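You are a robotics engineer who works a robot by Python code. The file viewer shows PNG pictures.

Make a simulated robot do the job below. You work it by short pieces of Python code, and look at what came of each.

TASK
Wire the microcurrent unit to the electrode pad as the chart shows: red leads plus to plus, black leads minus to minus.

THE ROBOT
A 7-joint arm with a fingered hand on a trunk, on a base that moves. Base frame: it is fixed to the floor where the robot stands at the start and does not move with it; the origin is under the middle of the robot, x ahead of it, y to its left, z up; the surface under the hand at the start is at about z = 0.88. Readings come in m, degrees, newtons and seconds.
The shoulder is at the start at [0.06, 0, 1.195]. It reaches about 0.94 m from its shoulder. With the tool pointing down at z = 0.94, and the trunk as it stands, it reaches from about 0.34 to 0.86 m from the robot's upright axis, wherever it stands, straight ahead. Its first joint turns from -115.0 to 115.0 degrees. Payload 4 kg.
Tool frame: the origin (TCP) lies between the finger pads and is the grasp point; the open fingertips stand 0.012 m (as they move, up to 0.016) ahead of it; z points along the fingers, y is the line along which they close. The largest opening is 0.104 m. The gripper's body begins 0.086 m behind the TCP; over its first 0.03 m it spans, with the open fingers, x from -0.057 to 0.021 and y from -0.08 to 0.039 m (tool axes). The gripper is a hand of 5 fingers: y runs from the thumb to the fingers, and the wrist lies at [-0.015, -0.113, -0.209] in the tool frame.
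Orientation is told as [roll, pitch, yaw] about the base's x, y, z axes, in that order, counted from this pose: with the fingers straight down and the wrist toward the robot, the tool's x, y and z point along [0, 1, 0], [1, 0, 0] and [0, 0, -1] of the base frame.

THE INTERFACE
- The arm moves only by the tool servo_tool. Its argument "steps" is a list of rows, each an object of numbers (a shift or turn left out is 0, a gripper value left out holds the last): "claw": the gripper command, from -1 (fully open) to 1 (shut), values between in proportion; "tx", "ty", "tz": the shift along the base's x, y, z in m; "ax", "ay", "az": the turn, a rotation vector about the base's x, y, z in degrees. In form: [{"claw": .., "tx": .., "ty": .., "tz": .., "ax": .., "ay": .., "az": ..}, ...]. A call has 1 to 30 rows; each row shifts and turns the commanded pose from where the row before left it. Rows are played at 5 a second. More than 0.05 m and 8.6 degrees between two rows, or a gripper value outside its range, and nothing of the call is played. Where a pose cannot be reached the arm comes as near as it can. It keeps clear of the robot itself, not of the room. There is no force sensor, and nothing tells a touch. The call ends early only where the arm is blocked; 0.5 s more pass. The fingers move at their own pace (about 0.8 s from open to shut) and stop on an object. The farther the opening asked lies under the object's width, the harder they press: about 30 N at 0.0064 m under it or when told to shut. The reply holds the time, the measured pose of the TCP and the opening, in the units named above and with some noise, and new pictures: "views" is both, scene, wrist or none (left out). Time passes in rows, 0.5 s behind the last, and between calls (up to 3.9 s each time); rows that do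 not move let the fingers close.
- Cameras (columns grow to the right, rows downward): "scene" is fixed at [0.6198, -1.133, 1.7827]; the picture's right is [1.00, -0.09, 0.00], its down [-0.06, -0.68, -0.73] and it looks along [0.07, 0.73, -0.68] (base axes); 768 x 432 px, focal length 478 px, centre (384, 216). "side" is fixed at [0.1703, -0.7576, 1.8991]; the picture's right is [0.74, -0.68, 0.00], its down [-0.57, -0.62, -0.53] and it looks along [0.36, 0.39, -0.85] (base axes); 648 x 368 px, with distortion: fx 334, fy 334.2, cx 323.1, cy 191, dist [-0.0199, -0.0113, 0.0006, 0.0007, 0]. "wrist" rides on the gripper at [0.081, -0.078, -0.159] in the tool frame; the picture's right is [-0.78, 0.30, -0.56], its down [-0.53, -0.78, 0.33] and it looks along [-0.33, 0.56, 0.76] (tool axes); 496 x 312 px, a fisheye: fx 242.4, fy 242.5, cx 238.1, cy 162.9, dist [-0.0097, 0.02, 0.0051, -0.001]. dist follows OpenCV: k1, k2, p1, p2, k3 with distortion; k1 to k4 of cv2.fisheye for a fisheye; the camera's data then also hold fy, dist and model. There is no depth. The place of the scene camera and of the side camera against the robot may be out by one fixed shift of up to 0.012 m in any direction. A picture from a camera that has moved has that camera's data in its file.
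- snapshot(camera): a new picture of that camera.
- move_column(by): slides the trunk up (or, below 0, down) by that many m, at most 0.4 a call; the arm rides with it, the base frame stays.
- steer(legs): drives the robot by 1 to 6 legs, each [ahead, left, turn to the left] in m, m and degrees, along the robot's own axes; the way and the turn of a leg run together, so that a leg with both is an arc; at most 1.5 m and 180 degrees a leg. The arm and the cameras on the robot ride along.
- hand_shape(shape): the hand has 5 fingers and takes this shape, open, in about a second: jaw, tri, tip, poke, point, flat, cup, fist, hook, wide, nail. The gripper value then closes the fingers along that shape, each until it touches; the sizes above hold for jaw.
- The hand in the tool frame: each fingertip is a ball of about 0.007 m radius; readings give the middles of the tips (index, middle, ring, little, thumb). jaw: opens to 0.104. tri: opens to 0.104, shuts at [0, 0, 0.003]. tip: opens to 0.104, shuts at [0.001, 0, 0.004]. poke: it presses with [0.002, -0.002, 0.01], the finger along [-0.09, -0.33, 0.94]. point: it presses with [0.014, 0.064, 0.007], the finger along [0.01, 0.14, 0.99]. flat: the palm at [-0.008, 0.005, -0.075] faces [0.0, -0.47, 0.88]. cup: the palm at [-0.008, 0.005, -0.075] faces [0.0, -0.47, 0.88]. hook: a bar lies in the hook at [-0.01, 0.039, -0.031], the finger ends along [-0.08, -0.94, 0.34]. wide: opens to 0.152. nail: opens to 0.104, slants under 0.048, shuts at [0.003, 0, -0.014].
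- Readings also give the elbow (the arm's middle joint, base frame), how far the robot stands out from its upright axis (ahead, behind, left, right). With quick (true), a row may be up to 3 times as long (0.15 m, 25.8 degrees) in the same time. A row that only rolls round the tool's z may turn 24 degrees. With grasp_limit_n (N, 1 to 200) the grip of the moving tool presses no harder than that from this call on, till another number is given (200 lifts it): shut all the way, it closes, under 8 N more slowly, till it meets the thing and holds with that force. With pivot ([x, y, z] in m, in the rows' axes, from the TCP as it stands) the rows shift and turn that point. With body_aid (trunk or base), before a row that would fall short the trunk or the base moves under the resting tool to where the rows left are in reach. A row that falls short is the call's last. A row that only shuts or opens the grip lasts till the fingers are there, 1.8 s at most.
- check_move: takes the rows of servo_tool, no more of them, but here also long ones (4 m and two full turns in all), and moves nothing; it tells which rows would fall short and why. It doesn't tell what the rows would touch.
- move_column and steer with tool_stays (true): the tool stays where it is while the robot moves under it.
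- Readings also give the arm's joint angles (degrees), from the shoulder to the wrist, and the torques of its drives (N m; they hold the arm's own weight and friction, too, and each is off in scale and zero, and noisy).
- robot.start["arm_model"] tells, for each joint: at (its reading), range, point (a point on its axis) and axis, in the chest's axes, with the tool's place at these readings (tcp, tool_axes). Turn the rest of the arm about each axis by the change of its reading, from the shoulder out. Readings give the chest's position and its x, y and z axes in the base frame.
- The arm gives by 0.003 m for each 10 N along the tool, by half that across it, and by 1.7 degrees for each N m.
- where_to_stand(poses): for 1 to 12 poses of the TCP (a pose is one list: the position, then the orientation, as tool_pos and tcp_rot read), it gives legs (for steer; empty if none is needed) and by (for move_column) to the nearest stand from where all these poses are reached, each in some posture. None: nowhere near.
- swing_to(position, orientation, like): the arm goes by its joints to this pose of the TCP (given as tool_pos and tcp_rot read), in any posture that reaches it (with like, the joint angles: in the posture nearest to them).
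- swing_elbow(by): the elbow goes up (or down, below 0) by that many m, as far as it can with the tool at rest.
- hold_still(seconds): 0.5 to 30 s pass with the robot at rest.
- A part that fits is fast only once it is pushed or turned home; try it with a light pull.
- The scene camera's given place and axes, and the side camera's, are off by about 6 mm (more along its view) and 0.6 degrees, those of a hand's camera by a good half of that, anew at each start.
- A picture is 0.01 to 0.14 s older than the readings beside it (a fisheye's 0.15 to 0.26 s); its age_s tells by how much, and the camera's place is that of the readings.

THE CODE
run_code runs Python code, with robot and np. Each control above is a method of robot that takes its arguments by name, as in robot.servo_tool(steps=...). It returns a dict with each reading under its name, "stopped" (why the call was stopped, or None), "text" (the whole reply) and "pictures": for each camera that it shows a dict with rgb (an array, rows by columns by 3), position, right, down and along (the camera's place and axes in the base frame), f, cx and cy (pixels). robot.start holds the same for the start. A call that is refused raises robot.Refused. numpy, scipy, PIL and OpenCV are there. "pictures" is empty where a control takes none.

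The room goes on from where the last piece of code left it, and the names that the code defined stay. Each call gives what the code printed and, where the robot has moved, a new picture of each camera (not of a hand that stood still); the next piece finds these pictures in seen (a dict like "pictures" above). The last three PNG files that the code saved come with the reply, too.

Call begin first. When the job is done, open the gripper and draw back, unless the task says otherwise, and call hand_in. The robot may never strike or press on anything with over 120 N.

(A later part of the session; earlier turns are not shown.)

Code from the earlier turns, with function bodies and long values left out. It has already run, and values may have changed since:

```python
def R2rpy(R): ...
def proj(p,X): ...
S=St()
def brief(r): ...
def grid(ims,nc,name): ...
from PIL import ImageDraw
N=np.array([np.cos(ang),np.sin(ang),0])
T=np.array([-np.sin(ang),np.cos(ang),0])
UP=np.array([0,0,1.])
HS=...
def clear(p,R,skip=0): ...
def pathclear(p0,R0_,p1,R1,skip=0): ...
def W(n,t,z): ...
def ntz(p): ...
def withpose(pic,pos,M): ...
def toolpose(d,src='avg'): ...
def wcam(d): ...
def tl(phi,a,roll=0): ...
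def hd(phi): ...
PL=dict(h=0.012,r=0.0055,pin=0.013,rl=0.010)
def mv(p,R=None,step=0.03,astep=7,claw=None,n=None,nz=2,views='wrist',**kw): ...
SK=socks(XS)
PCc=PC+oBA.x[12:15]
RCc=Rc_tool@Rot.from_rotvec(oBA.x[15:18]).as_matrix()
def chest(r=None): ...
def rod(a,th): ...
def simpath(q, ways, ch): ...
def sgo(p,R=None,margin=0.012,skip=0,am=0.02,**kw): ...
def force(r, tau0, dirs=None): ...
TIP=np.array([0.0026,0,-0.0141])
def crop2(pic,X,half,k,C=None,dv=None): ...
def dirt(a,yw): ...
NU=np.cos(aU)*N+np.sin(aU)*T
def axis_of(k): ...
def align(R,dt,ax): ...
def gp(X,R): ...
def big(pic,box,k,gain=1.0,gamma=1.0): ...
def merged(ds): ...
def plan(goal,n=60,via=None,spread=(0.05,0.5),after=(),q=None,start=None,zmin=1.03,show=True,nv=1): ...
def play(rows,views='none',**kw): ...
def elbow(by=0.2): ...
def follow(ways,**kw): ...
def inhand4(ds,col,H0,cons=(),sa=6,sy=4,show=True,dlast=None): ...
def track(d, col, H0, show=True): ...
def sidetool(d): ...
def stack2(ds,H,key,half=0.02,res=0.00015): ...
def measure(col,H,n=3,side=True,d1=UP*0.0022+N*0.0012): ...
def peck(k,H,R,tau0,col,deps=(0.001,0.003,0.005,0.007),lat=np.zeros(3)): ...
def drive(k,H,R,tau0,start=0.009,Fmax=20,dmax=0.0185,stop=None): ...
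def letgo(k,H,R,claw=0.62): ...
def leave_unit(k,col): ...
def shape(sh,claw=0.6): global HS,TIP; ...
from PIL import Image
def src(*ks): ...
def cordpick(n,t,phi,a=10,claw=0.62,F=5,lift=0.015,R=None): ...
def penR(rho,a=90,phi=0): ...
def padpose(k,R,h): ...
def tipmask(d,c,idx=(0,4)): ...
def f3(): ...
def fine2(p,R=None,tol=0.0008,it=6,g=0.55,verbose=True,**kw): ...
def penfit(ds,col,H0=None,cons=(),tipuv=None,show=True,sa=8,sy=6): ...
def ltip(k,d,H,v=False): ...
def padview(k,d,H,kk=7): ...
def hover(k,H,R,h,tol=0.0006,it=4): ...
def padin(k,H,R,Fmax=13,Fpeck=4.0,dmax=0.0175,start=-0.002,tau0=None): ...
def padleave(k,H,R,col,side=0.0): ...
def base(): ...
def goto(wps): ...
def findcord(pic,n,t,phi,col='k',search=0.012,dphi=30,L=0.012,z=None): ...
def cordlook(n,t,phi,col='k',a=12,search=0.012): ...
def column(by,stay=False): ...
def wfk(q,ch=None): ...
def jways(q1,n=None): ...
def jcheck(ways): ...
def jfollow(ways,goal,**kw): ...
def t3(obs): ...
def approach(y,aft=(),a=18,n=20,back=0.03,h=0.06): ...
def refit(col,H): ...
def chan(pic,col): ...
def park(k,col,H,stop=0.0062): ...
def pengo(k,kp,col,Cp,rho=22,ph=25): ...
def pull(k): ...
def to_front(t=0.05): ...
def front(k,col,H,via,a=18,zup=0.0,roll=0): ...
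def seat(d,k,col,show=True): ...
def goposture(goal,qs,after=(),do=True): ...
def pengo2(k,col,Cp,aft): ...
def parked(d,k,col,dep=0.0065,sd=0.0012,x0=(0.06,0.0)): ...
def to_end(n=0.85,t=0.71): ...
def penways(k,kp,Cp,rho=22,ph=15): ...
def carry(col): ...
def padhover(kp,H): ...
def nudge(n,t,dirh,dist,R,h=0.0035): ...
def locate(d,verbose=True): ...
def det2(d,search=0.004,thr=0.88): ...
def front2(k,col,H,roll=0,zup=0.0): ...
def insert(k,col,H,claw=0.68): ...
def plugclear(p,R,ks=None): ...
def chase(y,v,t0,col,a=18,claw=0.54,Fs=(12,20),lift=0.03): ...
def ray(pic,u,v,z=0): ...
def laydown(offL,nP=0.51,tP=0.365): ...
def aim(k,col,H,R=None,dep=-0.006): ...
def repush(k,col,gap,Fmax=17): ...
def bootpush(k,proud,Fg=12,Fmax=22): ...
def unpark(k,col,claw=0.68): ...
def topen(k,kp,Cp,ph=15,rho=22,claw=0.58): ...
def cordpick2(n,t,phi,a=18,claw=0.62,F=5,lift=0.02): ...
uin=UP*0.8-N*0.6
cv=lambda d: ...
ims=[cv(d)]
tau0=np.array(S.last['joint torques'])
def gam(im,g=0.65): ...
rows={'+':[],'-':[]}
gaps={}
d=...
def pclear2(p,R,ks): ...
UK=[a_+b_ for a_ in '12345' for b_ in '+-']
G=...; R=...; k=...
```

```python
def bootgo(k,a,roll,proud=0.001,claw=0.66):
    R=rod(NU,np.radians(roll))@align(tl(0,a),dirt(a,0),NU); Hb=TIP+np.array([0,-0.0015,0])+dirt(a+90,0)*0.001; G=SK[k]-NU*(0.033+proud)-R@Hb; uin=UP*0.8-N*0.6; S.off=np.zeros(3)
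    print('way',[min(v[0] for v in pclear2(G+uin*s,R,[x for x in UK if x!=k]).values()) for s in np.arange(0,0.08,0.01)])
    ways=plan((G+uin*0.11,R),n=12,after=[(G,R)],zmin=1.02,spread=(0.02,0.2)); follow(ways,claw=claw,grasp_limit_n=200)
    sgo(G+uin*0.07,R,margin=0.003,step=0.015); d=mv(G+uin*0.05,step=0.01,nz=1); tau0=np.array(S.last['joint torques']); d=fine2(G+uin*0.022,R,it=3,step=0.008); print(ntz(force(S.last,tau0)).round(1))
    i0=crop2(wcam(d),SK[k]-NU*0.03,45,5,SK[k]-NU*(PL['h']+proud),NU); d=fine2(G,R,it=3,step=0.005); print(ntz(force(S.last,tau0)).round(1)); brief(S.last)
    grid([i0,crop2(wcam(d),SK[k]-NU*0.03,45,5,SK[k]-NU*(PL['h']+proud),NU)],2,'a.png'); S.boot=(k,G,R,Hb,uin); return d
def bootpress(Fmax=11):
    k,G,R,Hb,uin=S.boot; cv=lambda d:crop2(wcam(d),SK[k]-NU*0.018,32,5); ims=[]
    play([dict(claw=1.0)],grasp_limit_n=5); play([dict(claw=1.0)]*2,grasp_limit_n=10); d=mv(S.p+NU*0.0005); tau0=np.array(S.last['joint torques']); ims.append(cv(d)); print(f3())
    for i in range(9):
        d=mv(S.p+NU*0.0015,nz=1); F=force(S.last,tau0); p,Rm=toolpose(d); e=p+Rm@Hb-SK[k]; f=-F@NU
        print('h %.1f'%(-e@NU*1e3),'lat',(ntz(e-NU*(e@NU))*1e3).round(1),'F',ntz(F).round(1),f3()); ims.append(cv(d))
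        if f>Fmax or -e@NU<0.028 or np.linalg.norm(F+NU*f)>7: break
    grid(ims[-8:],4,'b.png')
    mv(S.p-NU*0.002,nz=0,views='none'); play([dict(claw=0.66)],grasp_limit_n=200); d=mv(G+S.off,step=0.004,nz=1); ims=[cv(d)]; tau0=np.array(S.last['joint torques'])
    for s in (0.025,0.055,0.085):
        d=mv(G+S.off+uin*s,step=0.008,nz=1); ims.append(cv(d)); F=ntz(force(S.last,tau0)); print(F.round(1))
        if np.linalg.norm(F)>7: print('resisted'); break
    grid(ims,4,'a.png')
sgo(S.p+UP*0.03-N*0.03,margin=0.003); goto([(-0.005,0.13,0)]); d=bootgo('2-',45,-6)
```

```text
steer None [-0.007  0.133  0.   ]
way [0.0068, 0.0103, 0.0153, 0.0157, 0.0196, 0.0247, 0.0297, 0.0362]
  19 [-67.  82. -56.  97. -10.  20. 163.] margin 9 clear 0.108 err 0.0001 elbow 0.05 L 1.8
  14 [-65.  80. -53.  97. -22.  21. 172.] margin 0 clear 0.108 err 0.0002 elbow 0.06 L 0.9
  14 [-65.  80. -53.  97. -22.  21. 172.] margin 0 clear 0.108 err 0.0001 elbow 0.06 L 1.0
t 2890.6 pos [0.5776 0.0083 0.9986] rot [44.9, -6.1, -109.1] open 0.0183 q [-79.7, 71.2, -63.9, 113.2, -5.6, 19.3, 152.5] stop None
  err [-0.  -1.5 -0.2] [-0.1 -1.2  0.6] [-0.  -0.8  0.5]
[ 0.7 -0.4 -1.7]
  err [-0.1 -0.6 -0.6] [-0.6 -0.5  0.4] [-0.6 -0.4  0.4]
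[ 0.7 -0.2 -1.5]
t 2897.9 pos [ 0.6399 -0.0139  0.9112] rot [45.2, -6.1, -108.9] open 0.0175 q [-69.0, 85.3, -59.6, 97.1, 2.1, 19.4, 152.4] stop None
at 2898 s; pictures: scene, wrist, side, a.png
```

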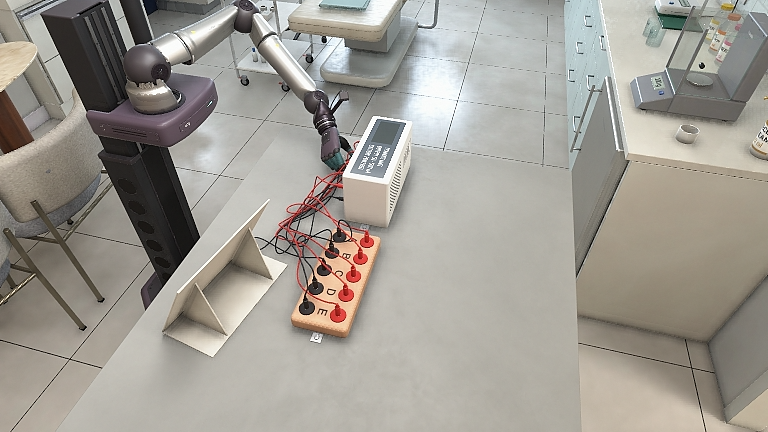

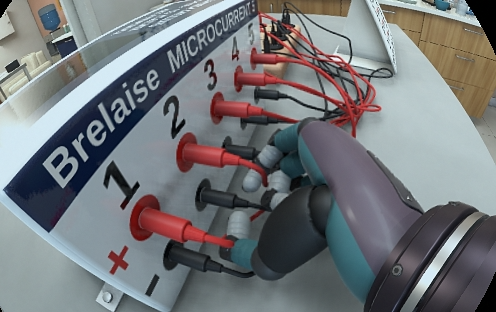

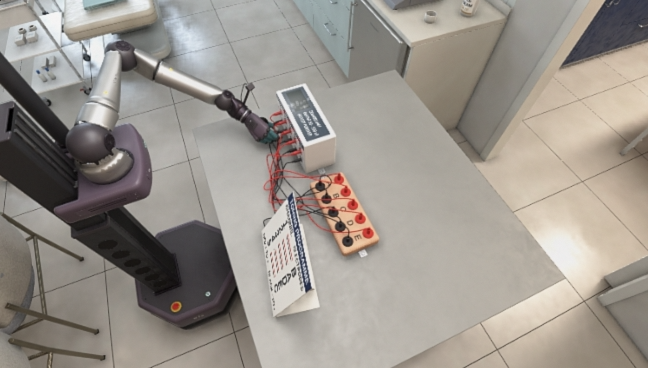

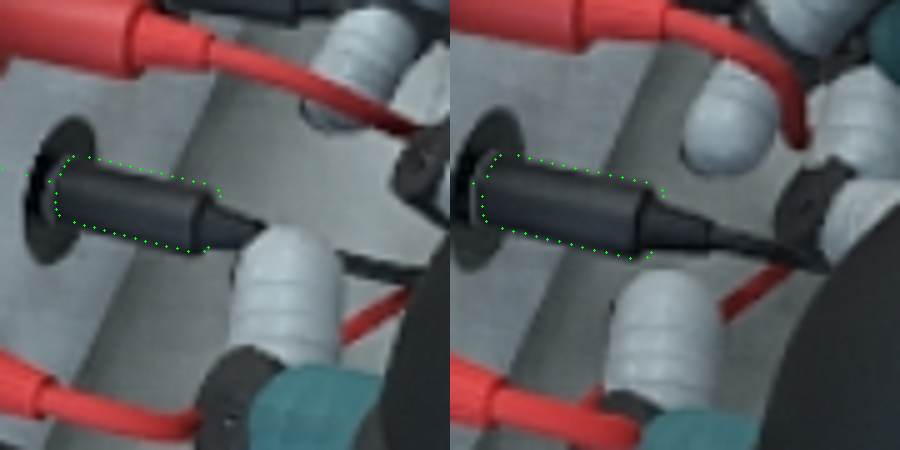

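```python
bootpress()
```

```text
open 1.4 idx [  3.8   7.3 -12.2] mid [ -7.1  -2.1 -58.2] thb [  3.   -9.6 -15.1]
h 35.0 lat [-0.  -0.5 -0.4] F [-1.1  0.3  0.4] open 1.4 idx [  3.8   7.3 -12.2] mid [ -7.1  -2.1 -58.2] thb [  3.   -9.6 -15.1]
h 33.3 lat [-0.  -1.6 -1.6] F [-3.4  1.7  1.1] open 1.9 idx [  3.8   7.3 -12.2] mid [ -7.1  -2.1 -58.2] thb [  1.4  -9.8 -16.2]
h 32.8 lat [-0.  -1.7 -1.5] F [-4.   1.7  0.1] open 1.9 idx [  3.8   7.3 -12.2] mid [ -7.9  -2.6 -58.3] thb [  1.4  -9.8 -16.2]
h 32.2 lat [-0.  -1.2 -0.4] F [-7.3  2.3  0. ] open 1.8 idx [  3.8   7.3 -12.2] mid [ -7.9  -2.6 -58.3] thb [  1.4  -9.8 -16.2]
h 31.9 lat [-0.  -1.  -0.3] F [-8.8  2.  -0. ] open 1.9 idx [  3.8   7.3 -12.2] mid [ -7.9  -2.6 -58.3] thb [  1.4  -9.8 -16.2]
h 32.0 lat [-0.  -1.8 -0.5] F [-10.7   1.8  -1.3] open 2.6 idx [  3.8   7.3 -12.2] mid [ -7.9  -2.6 -58.3] thb [  1.2 -10.4 -16.1]
h 31.2 lat [-0.  -1.3 -0.2] F [-13.9   1.5   0.2] open 2.9 idx [  3.8   7.3 -12.2] mid [ -7.9  -2.6 -58.3] thb [  1.1 -10.1 -16.4]
[-0.2 -0.2 -0. ]
[ 0.1 -0.1  0.2]
[-0.5  0.2  1.1]
at 2912 s; pictures: scene, wrist, side, b.png, a.png
```

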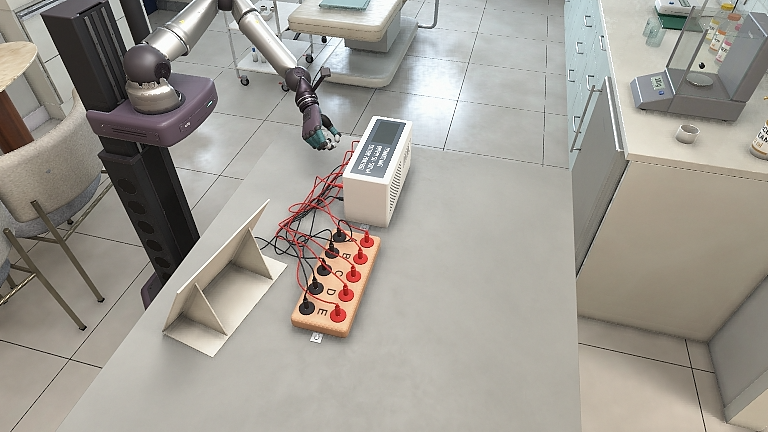

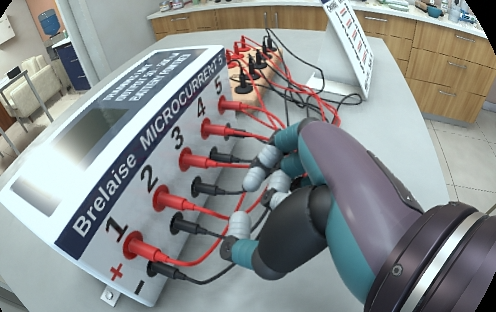

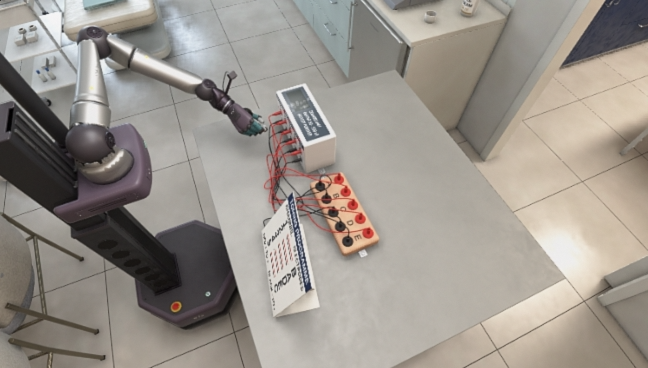

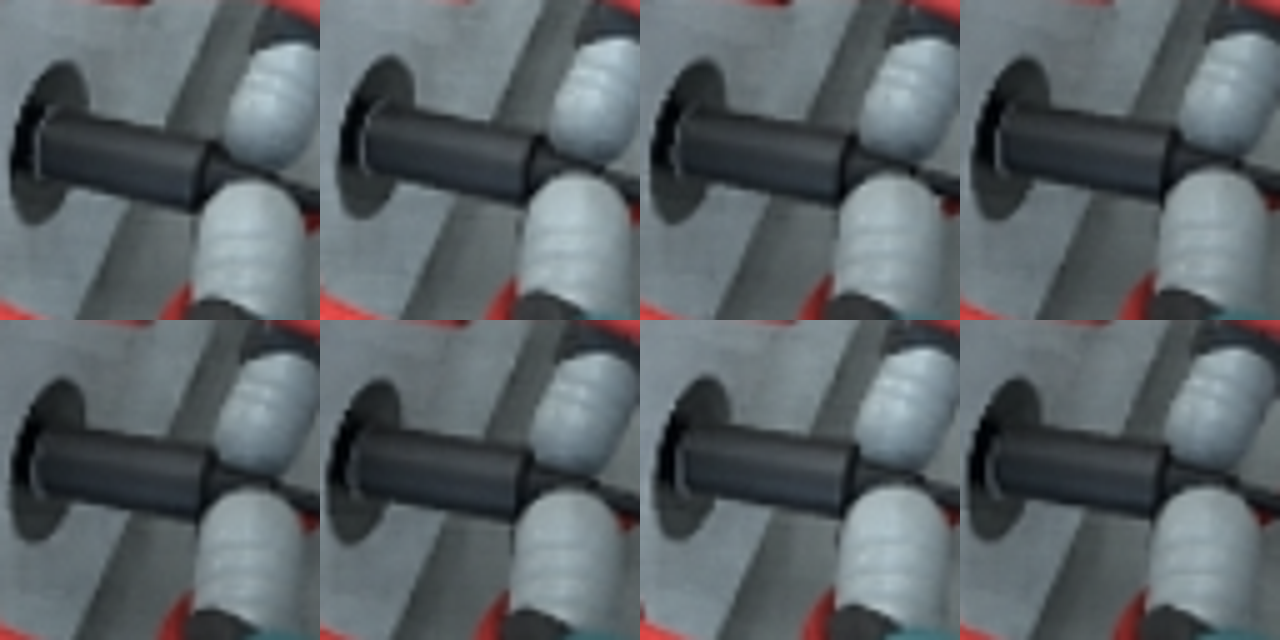

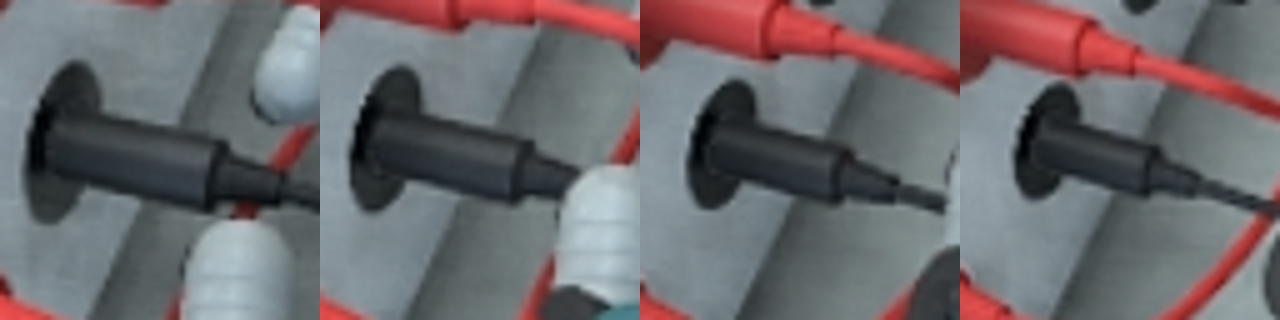

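```python
sgo(S.p+UP*0.03-N*0.02,margin=0.003); goto([(-0.005,0.05,0)]); d=bootgo('5-',42,10,proud=0.0007)
```

```text
steer None [-0.007  0.05   0.1  ]
way [0.0109, 0.0129, 0.0176, 0.0191, 0.0199, 0.0238, 0.0296, 0.0359]
  47 [-50.  69. -49. 105.   1.   1. 140.] margin 27 clear 0.134 err 0.0000 elbow 0.13 L 0.8
  47 [-50.  69. -49. 105.  -0.   1. 142.] margin 27 clear 0.134 err 0.0000 elbow 0.13 L 0.6
  47 [-50.  69. -49. 105.  -1.   1. 142.] margin 27 clear 0.134 err 0.0001 elbow 0.13 L 0.6
t 2917.2 pos [ 0.525  -0.1369  0.9991] rot [42.1, 10.2, -109.5] open 0.0187 q [-61.3, 53.0, -57.6, 121.3, -0.7, 2.2, 134.9] stop None
  err [-0.1  0.3 -0.7]
[ 1.6 -0.5 -2.7]
  err [-0.2 -0.6 -0.8] [-0.7 -0.4 -0.1] [-0.3  0.1  0.3]
[ 2.4 -1.  -3.1]
t 2923.3 pos [ 0.5884 -0.1596  0.911 ] rot [42.1, 10.0, -109.5] open 0.0187 q [-50.0, 69.0, -48.9, 105.4, 4.9, 0.7, 136.8] stop None
at 2923 s; pictures: scene, wrist, side, a.png
```

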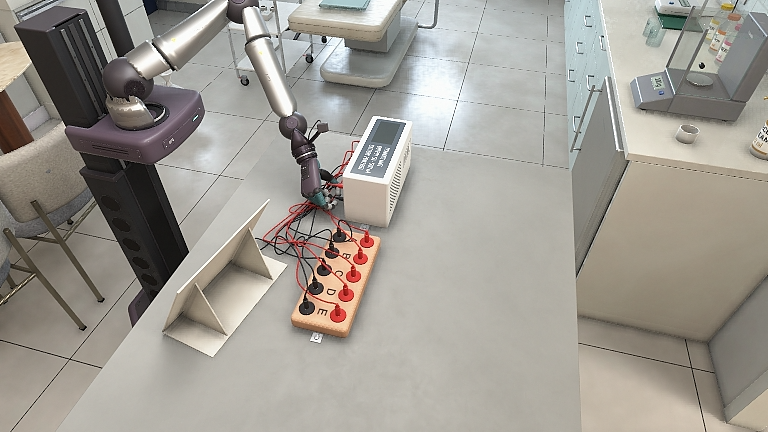

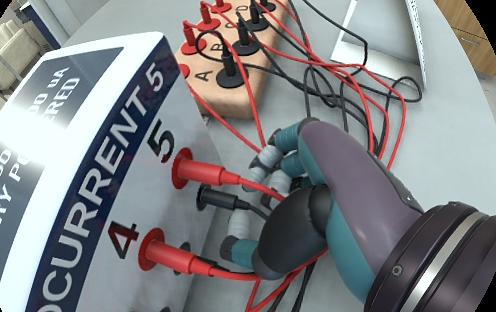

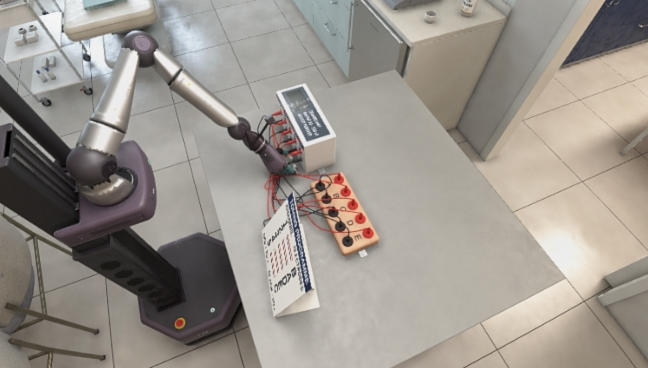

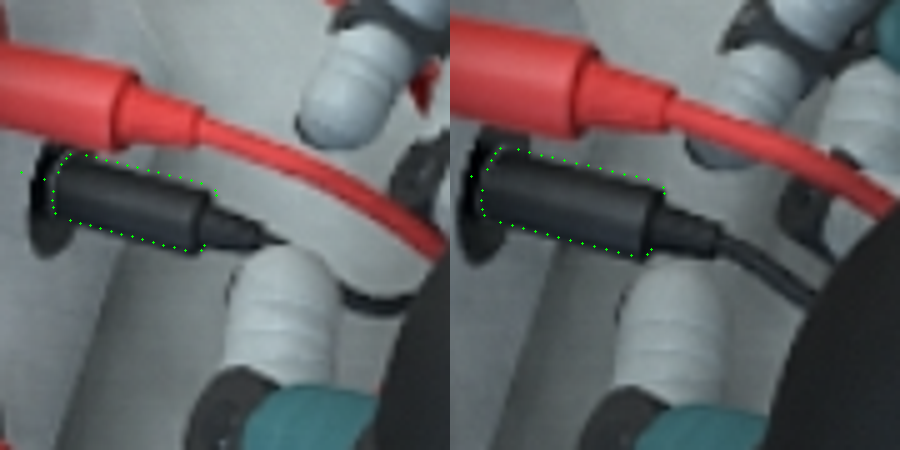

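```python
bootpress()
```

```text
open 3.2 idx [  4.7   8.5 -13.6] mid [ -9.3  -3.3 -58. ] thb [  1.9 -12.  -15. ]
h 33.3 lat [-0. -0. -0.] F [-2.7  0.5 -0. ] open 3.2 idx [  4.7   8.5 -13.6] mid [ -9.3  -3.3 -58. ] thb [  1.9 -12.  -15. ]
h 33.3 lat [-0.  -0.5 -0.3] F [-6.2  0.9  1.7] open 3.3 idx [  4.7   8.5 -13.6] mid [ -9.3  -3.3 -58. ] thb [  1.9 -12.  -15. ]
h 30.9 lat [-0.  -0.9 -0.2] F [-6.8  0.1  0.8] open 3.3 idx [  4.7   8.5 -13.6] mid [ -9.3  -3.3 -58. ] thb [  0.8 -13.1 -15. ]
h 30.7 lat [-0.  -0.8 -0.3] F [-8.1  0.4 -0.5] open 3.3 idx [  4.7   7.1 -13.3] mid [ -9.3  -3.3 -58. ] thb [  0.8 -13.1 -15. ]
h 30.2 lat [-0.  -0.6 -0.6] F [-11.9   1.8   0.8] open 3.8 idx [  4.7   7.1 -13.3] mid [ -9.3  -3.3 -58. ] thb [  0.8 -13.1 -15. ]
[-0.6  0.6  0.2]
[-1.8  1.   2.2]
[-3.6  1.5  4.1]
at 2936 s; pictures: scene, wrist, side, b.png, a.png
```

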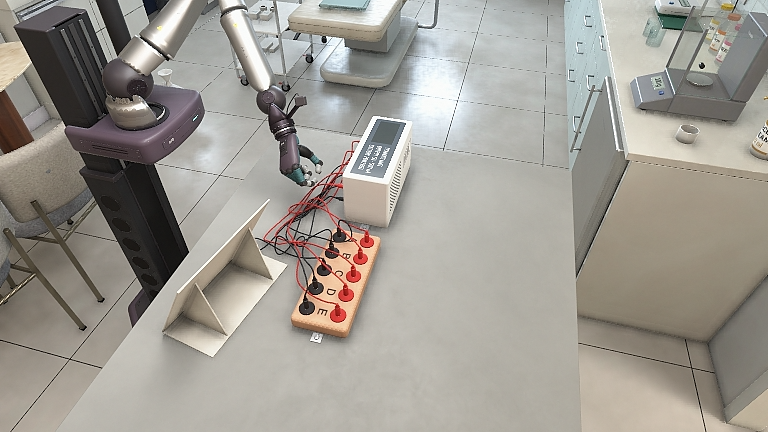

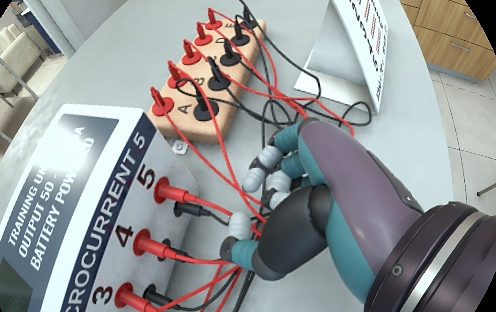

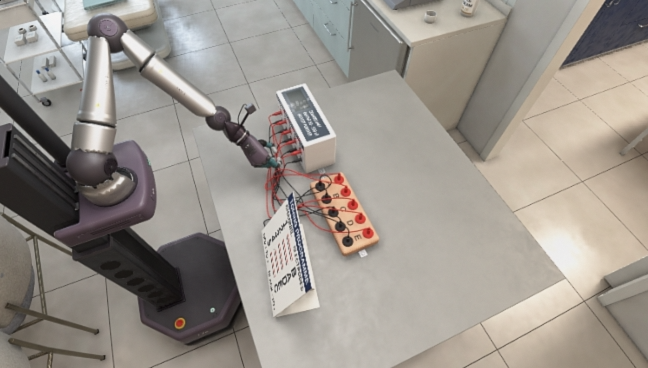

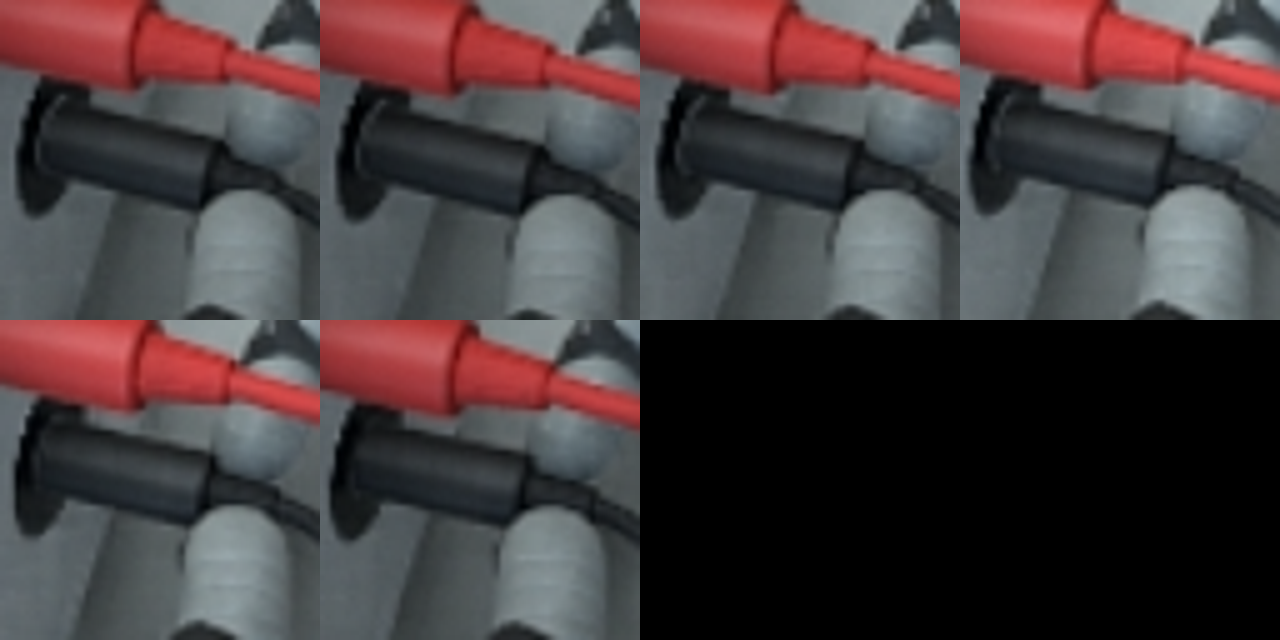

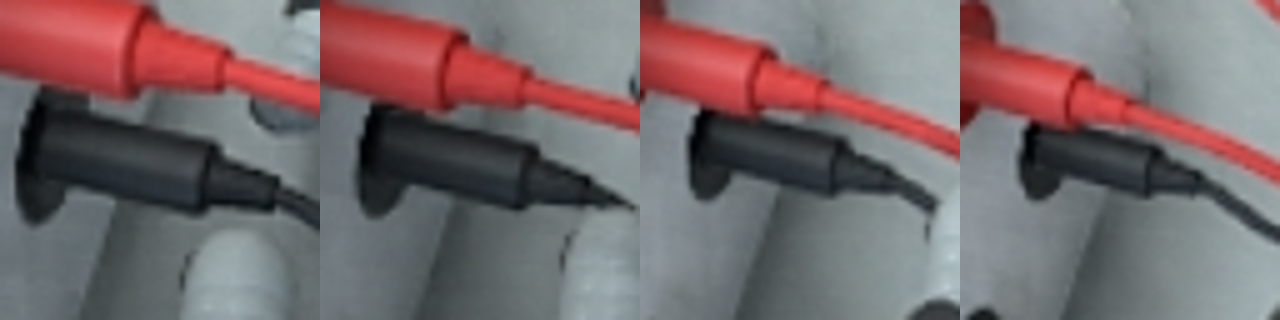

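```python
sgo(S.p+UP*0.025,tl(0,27),margin=0.003); goto([(-0.005,0.10,0)])
def unitcheck(order='54321'):
    rows={'+':{},'-':{}}; R=tl(0,27); S.off=np.zeros(3); gaps={}
    for kk in order:
        p=gp(SK[kk+'-']-N*0.066+UP*0.088,R)[0]; sgo(p+S.off,R,margin=0.003,step=0.015); d=fine2(p,R,it=2,verbose=False); ds=[mv(S.p,nz=0) for i in range(3)]; dm=merged(ds)
        for s_,c_ in (('+','r'),('-','v')):
            gaps[kk+s_]=np.round(np.median([1e3*seat(d_,kk+s_,c_,show=False) for d_ in ds]),1)
            im=gam(crop2(wcam(dm),SK[kk+s_]-NU*0.004,14,10)); ImageDraw.Draw(im).text((4,4),kk+s_,fill=(255,255,0)); rows[s_][kk]=im
    grid([rows[s_][kk] for s_ in '+-' for kk in '12345'],5,'a.png'); print({k_:float(v) for k_,v in gaps.items()}); S.off=np.zeros(3)
unitcheck(); brief(S.last)
```

```text
steer None [-0.002  0.1   -0.1  ]
{'5+': -0.2, '5-': 1.6, '4+': -0.3, '4-': -0.2, '3+': -0.4, '3-': -0.9, '2+': -0.5, '2-': -4.3, '1+': -0.8, '1-': -0.7}
t 2956.4 pos [0.6235 0.0503 0.9964] rot [27.1, 0.0, -109.5] open 0.018 q [-67.5, 58.6, -51.1, 92.4, -4.0, 44.2, 135.9] stop None
at 2956 s; pictures: scene, wrist, side, a.png
```

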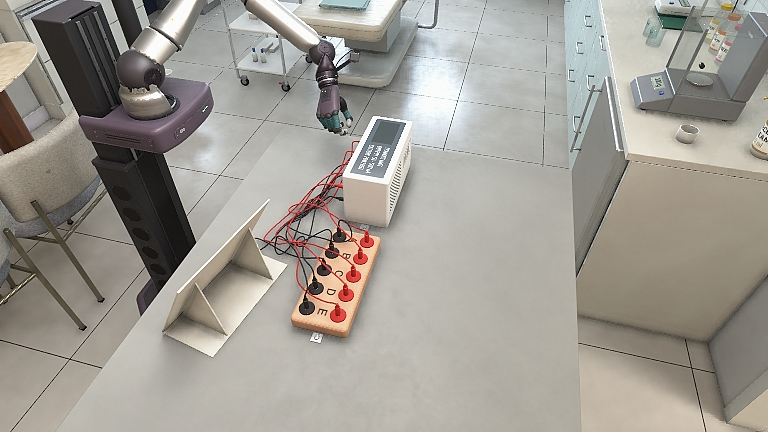

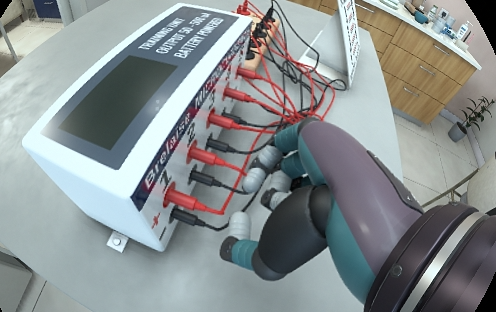

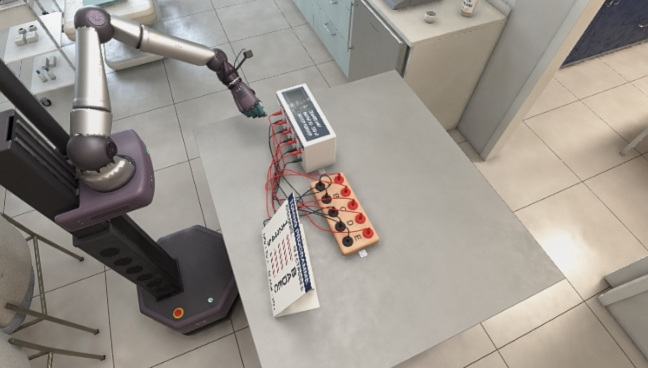

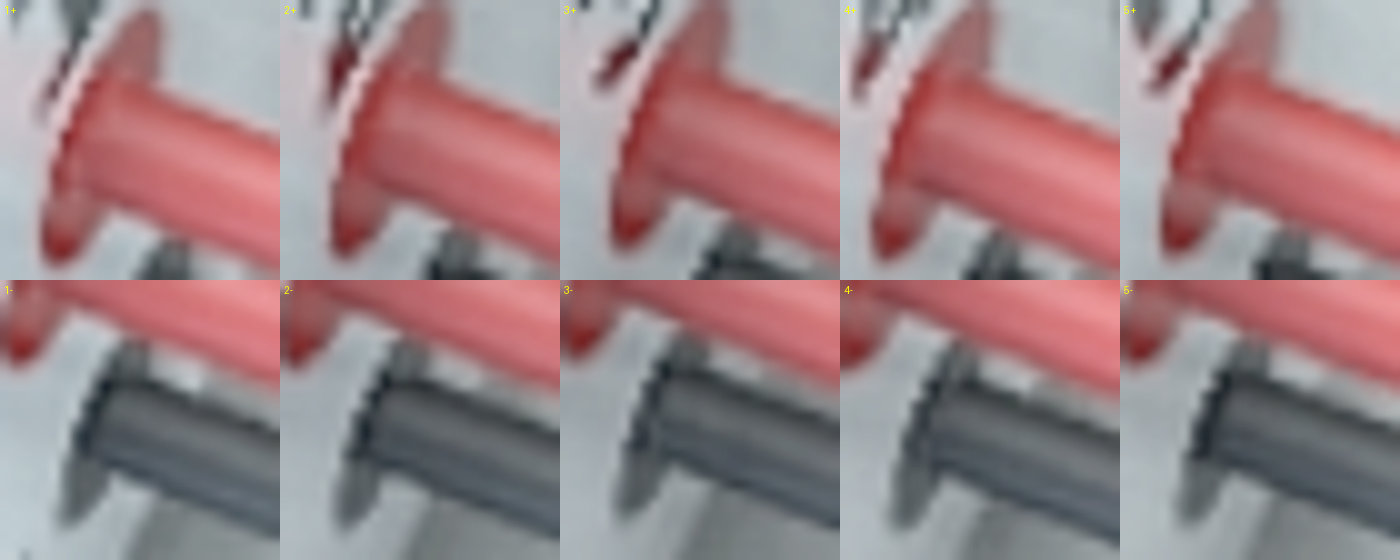

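```python
sgo(W(0.52,0.15,1.08),tl(20,20)); sgo(W(0.62,-0.05,1.10),tl(40,5)); R=tl(40,0); rows={'+':{},'-':{}}; S.off=np.zeros(3); gaps={}
for kk in 'ABCDE':
    for s_,c_ in (('-','v'),('+','r')) if kk in 'ACE' else (('+','r'),('-','v')):
        X=SK[kk+s_]; p=X+UP*0.085-R@np.array([0.008,0.035,0]); c=clear(p,R)
        if min(c.values())<0.015: p=p+UP*0.02; print(kk+s_,c)
        sgo(p,R,margin=0.008,step=0.02); d=mv(S.p,nz=1); ds=[d]+[mv(S.p,nz=0) for i in range(2)]; dm=merged(ds)
        im=gam(crop2(wcam(dm),X+UP*0.008,20,7),0.7); ImageDraw.Draw(im).text((4,4),kk+s_,fill=(0,0,255)); rows[s_][kk]=im
grid([rows[s_][kk] for s_ in '+-' for kk in 'ABCDE'],5,'a.png'); brief(S.last)
```

```text
t 2985.0 pos [ 0.5583 -0.5043  1.0073] rot [0.0, 0.2, -69.2] open 0.018 q [26.1, 62.3, -8.4, 50.8, -10.3, 32.9, 29.1] stop None
at 2985 s; pictures: scene, wrist, side, a.png
```

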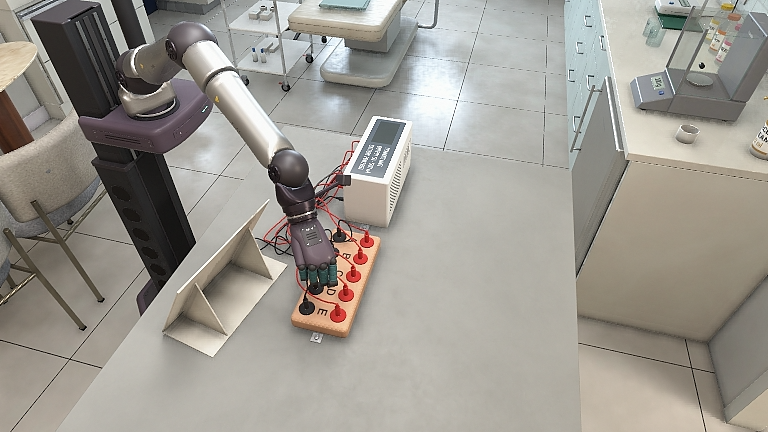

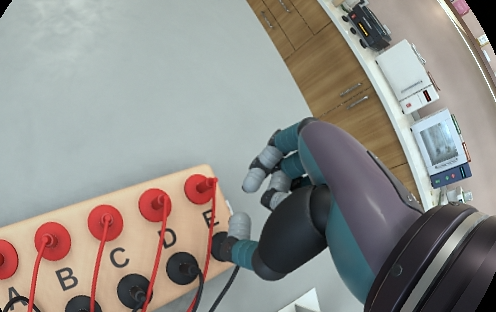

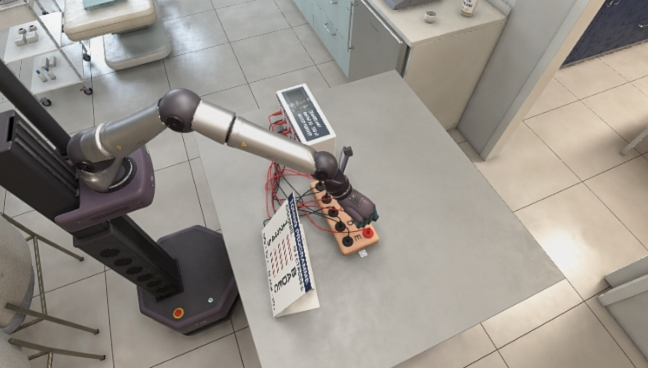

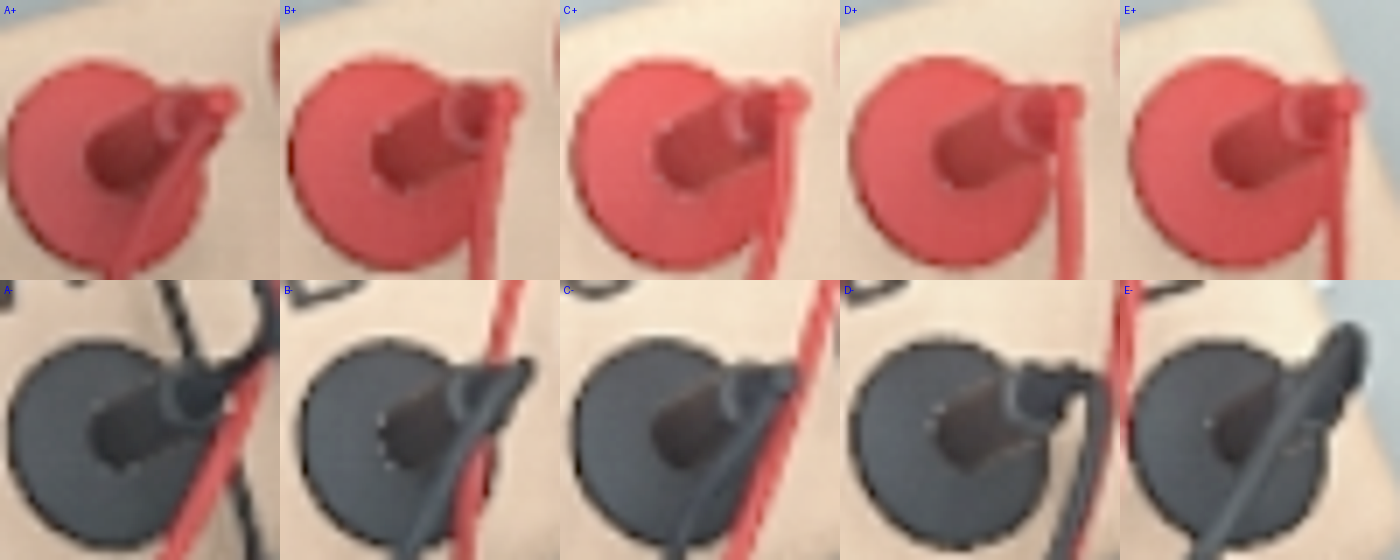

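```python
sgo(S.p+UP*0.06+T*0.05); q0=np.array(S.last['joint angles']); ch=chest(); rs=np.random.default_rng(3)
def camat(p,R): return withpose(S.d['wrist'],p+R@PCc,R@RCc)
def bestview(ks,n=2500,top_=3):
    out=[]
    for i in range(n):
        R=rod(hd(rs.uniform(0,360)),np.radians(rs.uniform(0,70)))@tl(rs.uniform(0,100),0); c0=np.mean([SK[k_] for k_ in ks],0); p=c0+N*rs.uniform(-0.18,0.1)+T*rs.uniform(-0.15,0.15)+UP*rs.uniform(0.07,0.16)
        Pp=p+HS[:,:3]@R.T
        if (Pp[:,2]-HS[:,3]).min()<1.0: continue
        c=camat(p,R); X=np.array([SK[k_] for k_ in ks]); uv=proj(c,X)
        if not all((25<u<215 and 15<v<297) or (25<u<400 and 15<v<100) for u,v in uv): continue
        sens=np.linalg.norm(proj(c,X+UP*0.001)-uv,axis=1).min()
        if min(clear(p,R).values())<0.025: continue
        out.append((sens,p,R))
    out.sort(key=lambda o:-o[0]); res=[]
    for sens,p,R in out[:40]:
        if min(pathclear(S.p,S.R,p,R).values())<0.02: continue
        qe,mg,cl,we=simpath(q0,[(S.p,S.R),(p,R)],ch)
        if mg>12 and cl>0.04 and we<0.002: res.append((sens,p,R)); print(round(sens,2),ntz(p).round(3),R2rpy(R).round(),ntz(p+R@PCc).round(3),qe.round(),round(mg),cl)
        if len(res)>=top_: break
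    return res
V1=bestview(['A-','B-','C-']); V2=bestview(['C-','D-','E-'])
```

```text
Traceback (most recent call last):
  File "code340", line 21, in <module>
    V1=bestview(['A-','B-','C-']); V2=bestview(['C-','D-','E-'])
  File "code340", line 9, in bestview
    c=camat(p,R); X=np.array([SK[k_] for k_ in ks]); uv=proj(c,X)
  File "code340", line 2, in camat
    def camat(p,R): return withpose(S.d['wrist'],p+R@PCc,R@RCc)
                                    ~~~^^^^^^^^^
KeyError: 'wrist'
at 2986 s; pictures: scene, wrist, side
```

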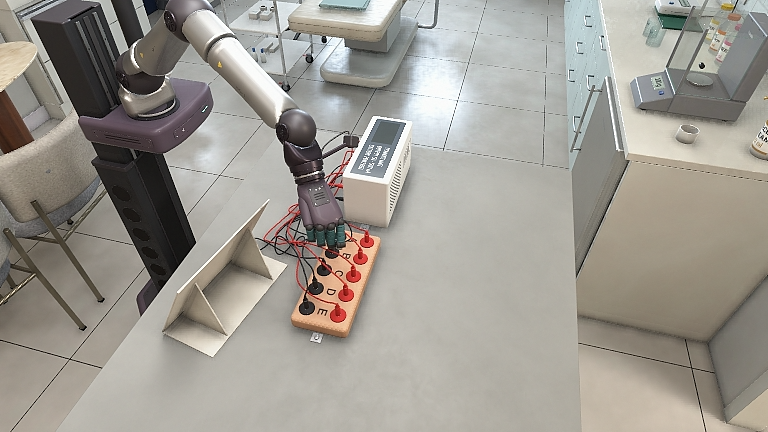

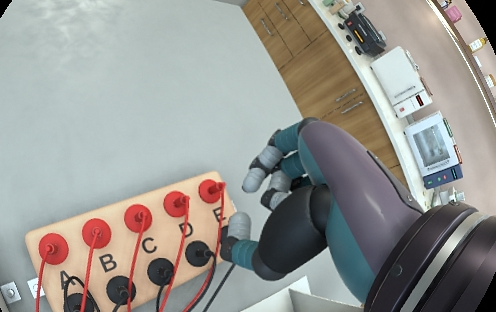

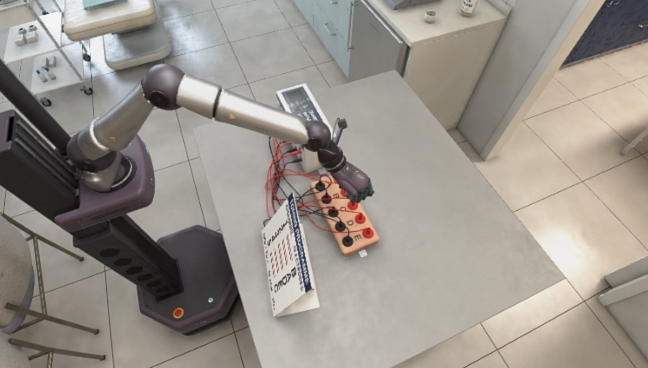

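```python
W0=seen['wrist']
def camat(p,R): return withpose(W0,p+R@PCc,R@RCc)
V1=bestview(['A-','B-','C-'],n=6000); print(); V2=bestview(['C-','D-','E-'],n=6000)
```

```text
0.87 [ 0.611 -0.198  1.014] [-47. -14. -16.] [ 0.515 -0.034  1.04 ] [-25.  75. -68. 104. -14. -34.  28.] 48 0.083
0.8 [ 0.636 -0.185  1.052] [-25. -48. -43.] [ 0.571 -0.005  1.064] [-35. 101. -83. 103.  18. -26.  67.] 49 0.095
0.76 [ 0.665 -0.168  1.08 ] [-65.   2. -17.] [0.579 0.003 1.075] [-31.  72. -70.  90. -51.  -4.  44.] 57 0.121

0.91 [ 0.716 -0.283  1.017] [-51. -10. -32.] [ 0.672 -0.098  1.039] [ -5.  75. -52.  63. -40.   8.  43.] 55 0.071
0.88 [ 0.741 -0.288  1.007] [-53.   4. -40.] [ 0.732 -0.1    1.042] [ 11.  79. -26.  32. -36.  43.  13.] 30 0.106
0.79 [ 0.664 -0.226  1.061] [-62. -15.  -8.] [ 0.554 -0.069  1.044] [-25.  90. -81.  95.  -8. -36.  31.] 57 0.063
at 2986 s; pictures: none, as the robot has not moved
```

```python
def padlook(V,ks,name):
    sgo(V[1]+UP*0.04,V[2],margin=0.015,astep=6); sgo(V[1],V[2],margin=0.015); d=mv(S.p,nz=2); ds=[d]+[mv(S.p,nz=0) for i in range(2)]; dm=merged(ds); ims=[]
    for k_ in ks:
        im=gam(crop2(wcam(dm),SK[k_]+UP*0.006,18,8),0.7); ImageDraw.Draw(im).text((4,4),k_,fill=(0,0,255)); ims.append(im)
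    grid(ims,len(ks)//2,name); return d
d=padlook(V1[0],['A+','B+','C+','A-','B-','C-'],'a.png'); Image.fromarray(d['wrist']['rgb']).resize((992,624),Image.BICUBIC).save('c.png')
mv(S.p+UP*0.04,nz=0,views='none'); d=padlook(V2[0],['B+','C+','D+','E+','B-','C-','D-','E-'],'b.png'); brief(S.last)
```

```text
t 2997.0 pos [ 0.5801 -0.5035  1.0177] rot [-50.9, -9.8, -31.8] open 0.018 q [-6.0, 75.9, -55.8, 64.1, -23.0, 6.7, 29.9] stop None
at 2997 s; pictures: scene, wrist, side, a.png, c.png, b.png
```

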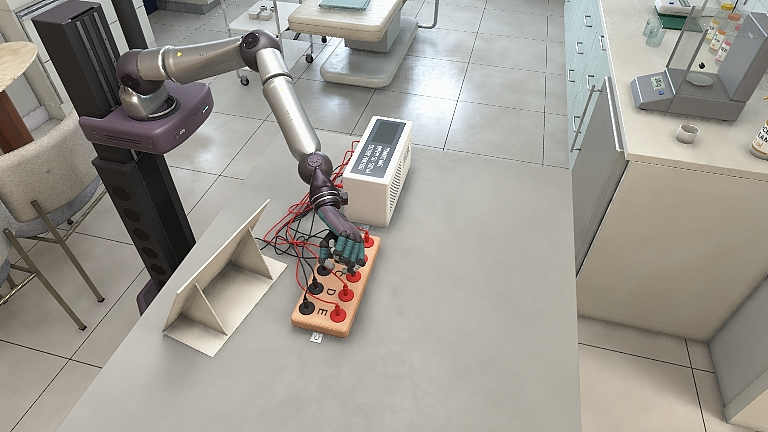

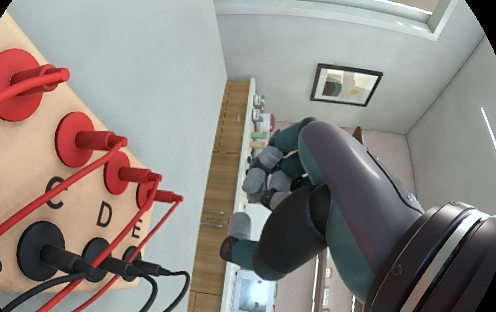

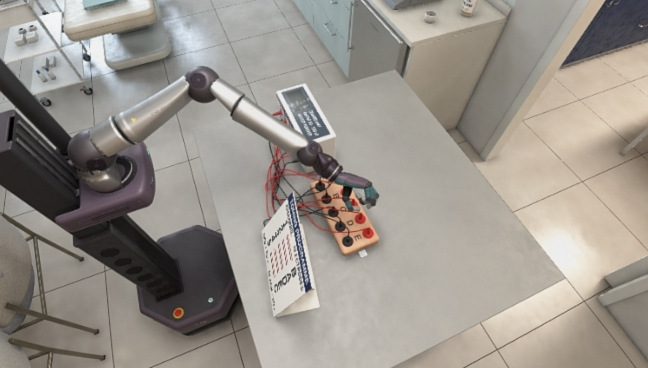

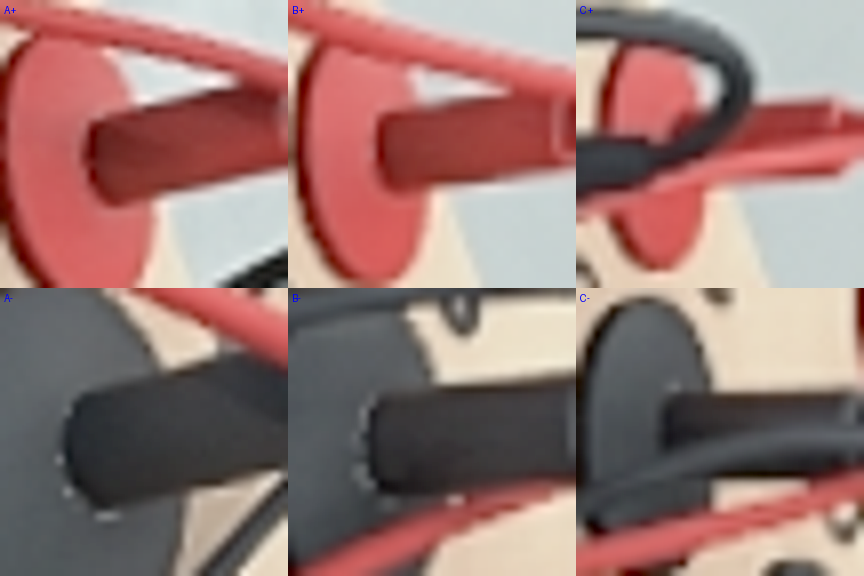

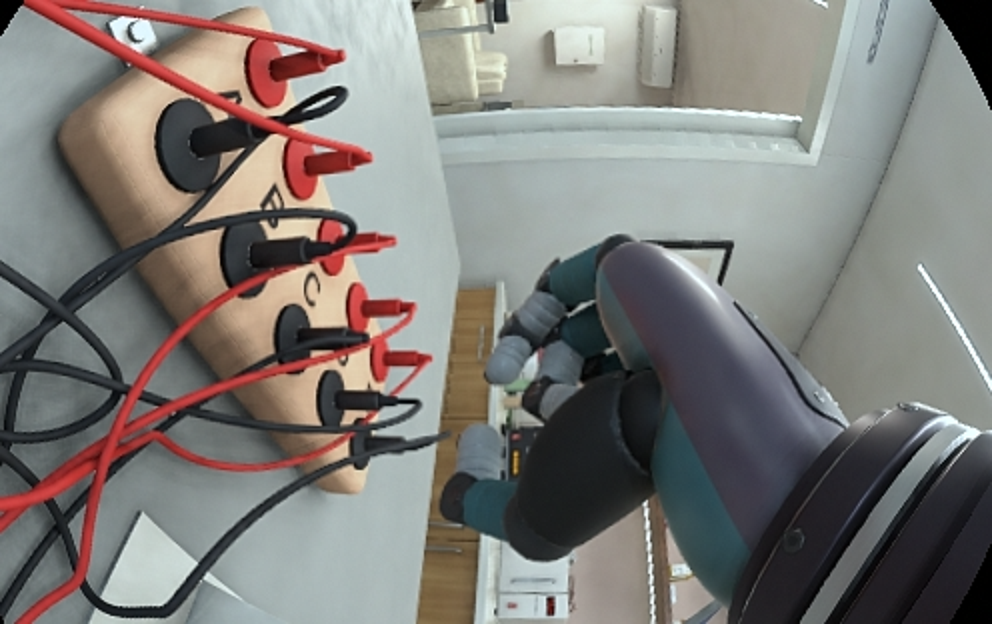

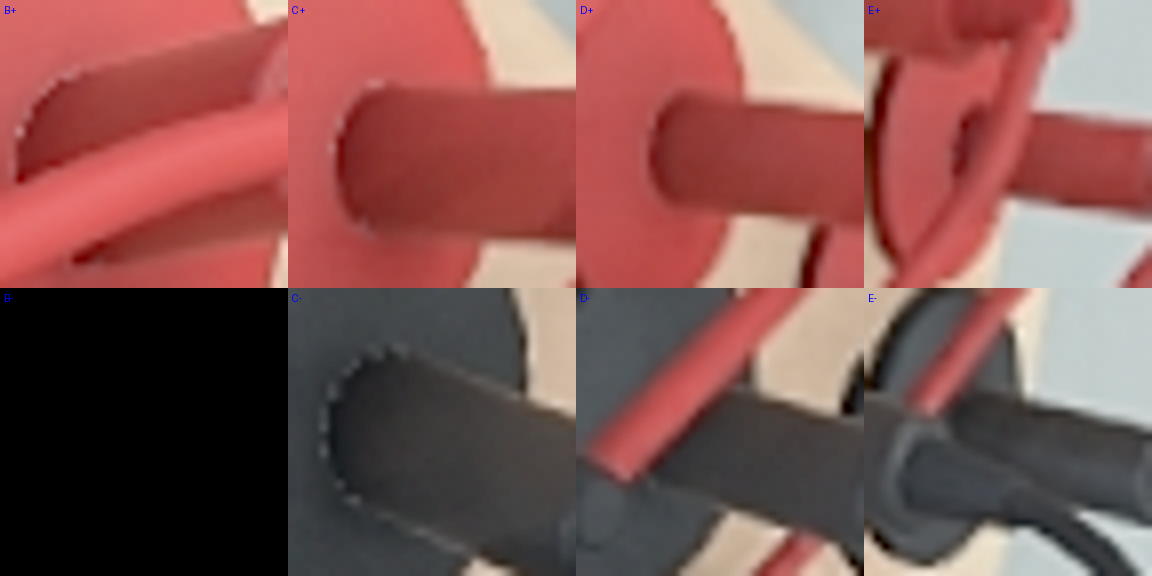

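```python
mv(S.p+UP*0.06,nz=0,views='none'); sgo(W(0.62,-0.08,1.14),tl(45,10),astep=6); sgo(W(0.44,0.08,1.13),tl(35,18)); play([dict(claw=-1.0)],grasp_limit_n=200)
sgo(W(0.38,0.10,1.16),tl(25,18)); d=mv(S.p,nz=2); brief(S.last)
Image.fromarray(d['wrist']['rgb']).resize((1240,780),Image.BICUBIC).save('a.png')
sn={c:robot.snapshot(camera=c)['pictures'][c] for c in ('scene','side')}
grid([big(robot.start['pictures']['scene'],(140,100,460,400),2,1.0,0.9),big(sn['scene'],(140,100,460,400),2,1.0,0.9)],2,'b.png')
big(sn['side'],(240,180,340,330),6,1.0,0.9).save('c.png')
```

```text
t 3011.1 pos [ 0.3902 -0.0303  1.1588] rot [18.0, 0.2, -84.3] open 0.0994 q [-54.2, -17.4, -29.6, 134.9, -57.2, 57.6, 127.0] stop None
at 3011 s; pictures: scene, wrist, side, a.png, b.png, c.png
```

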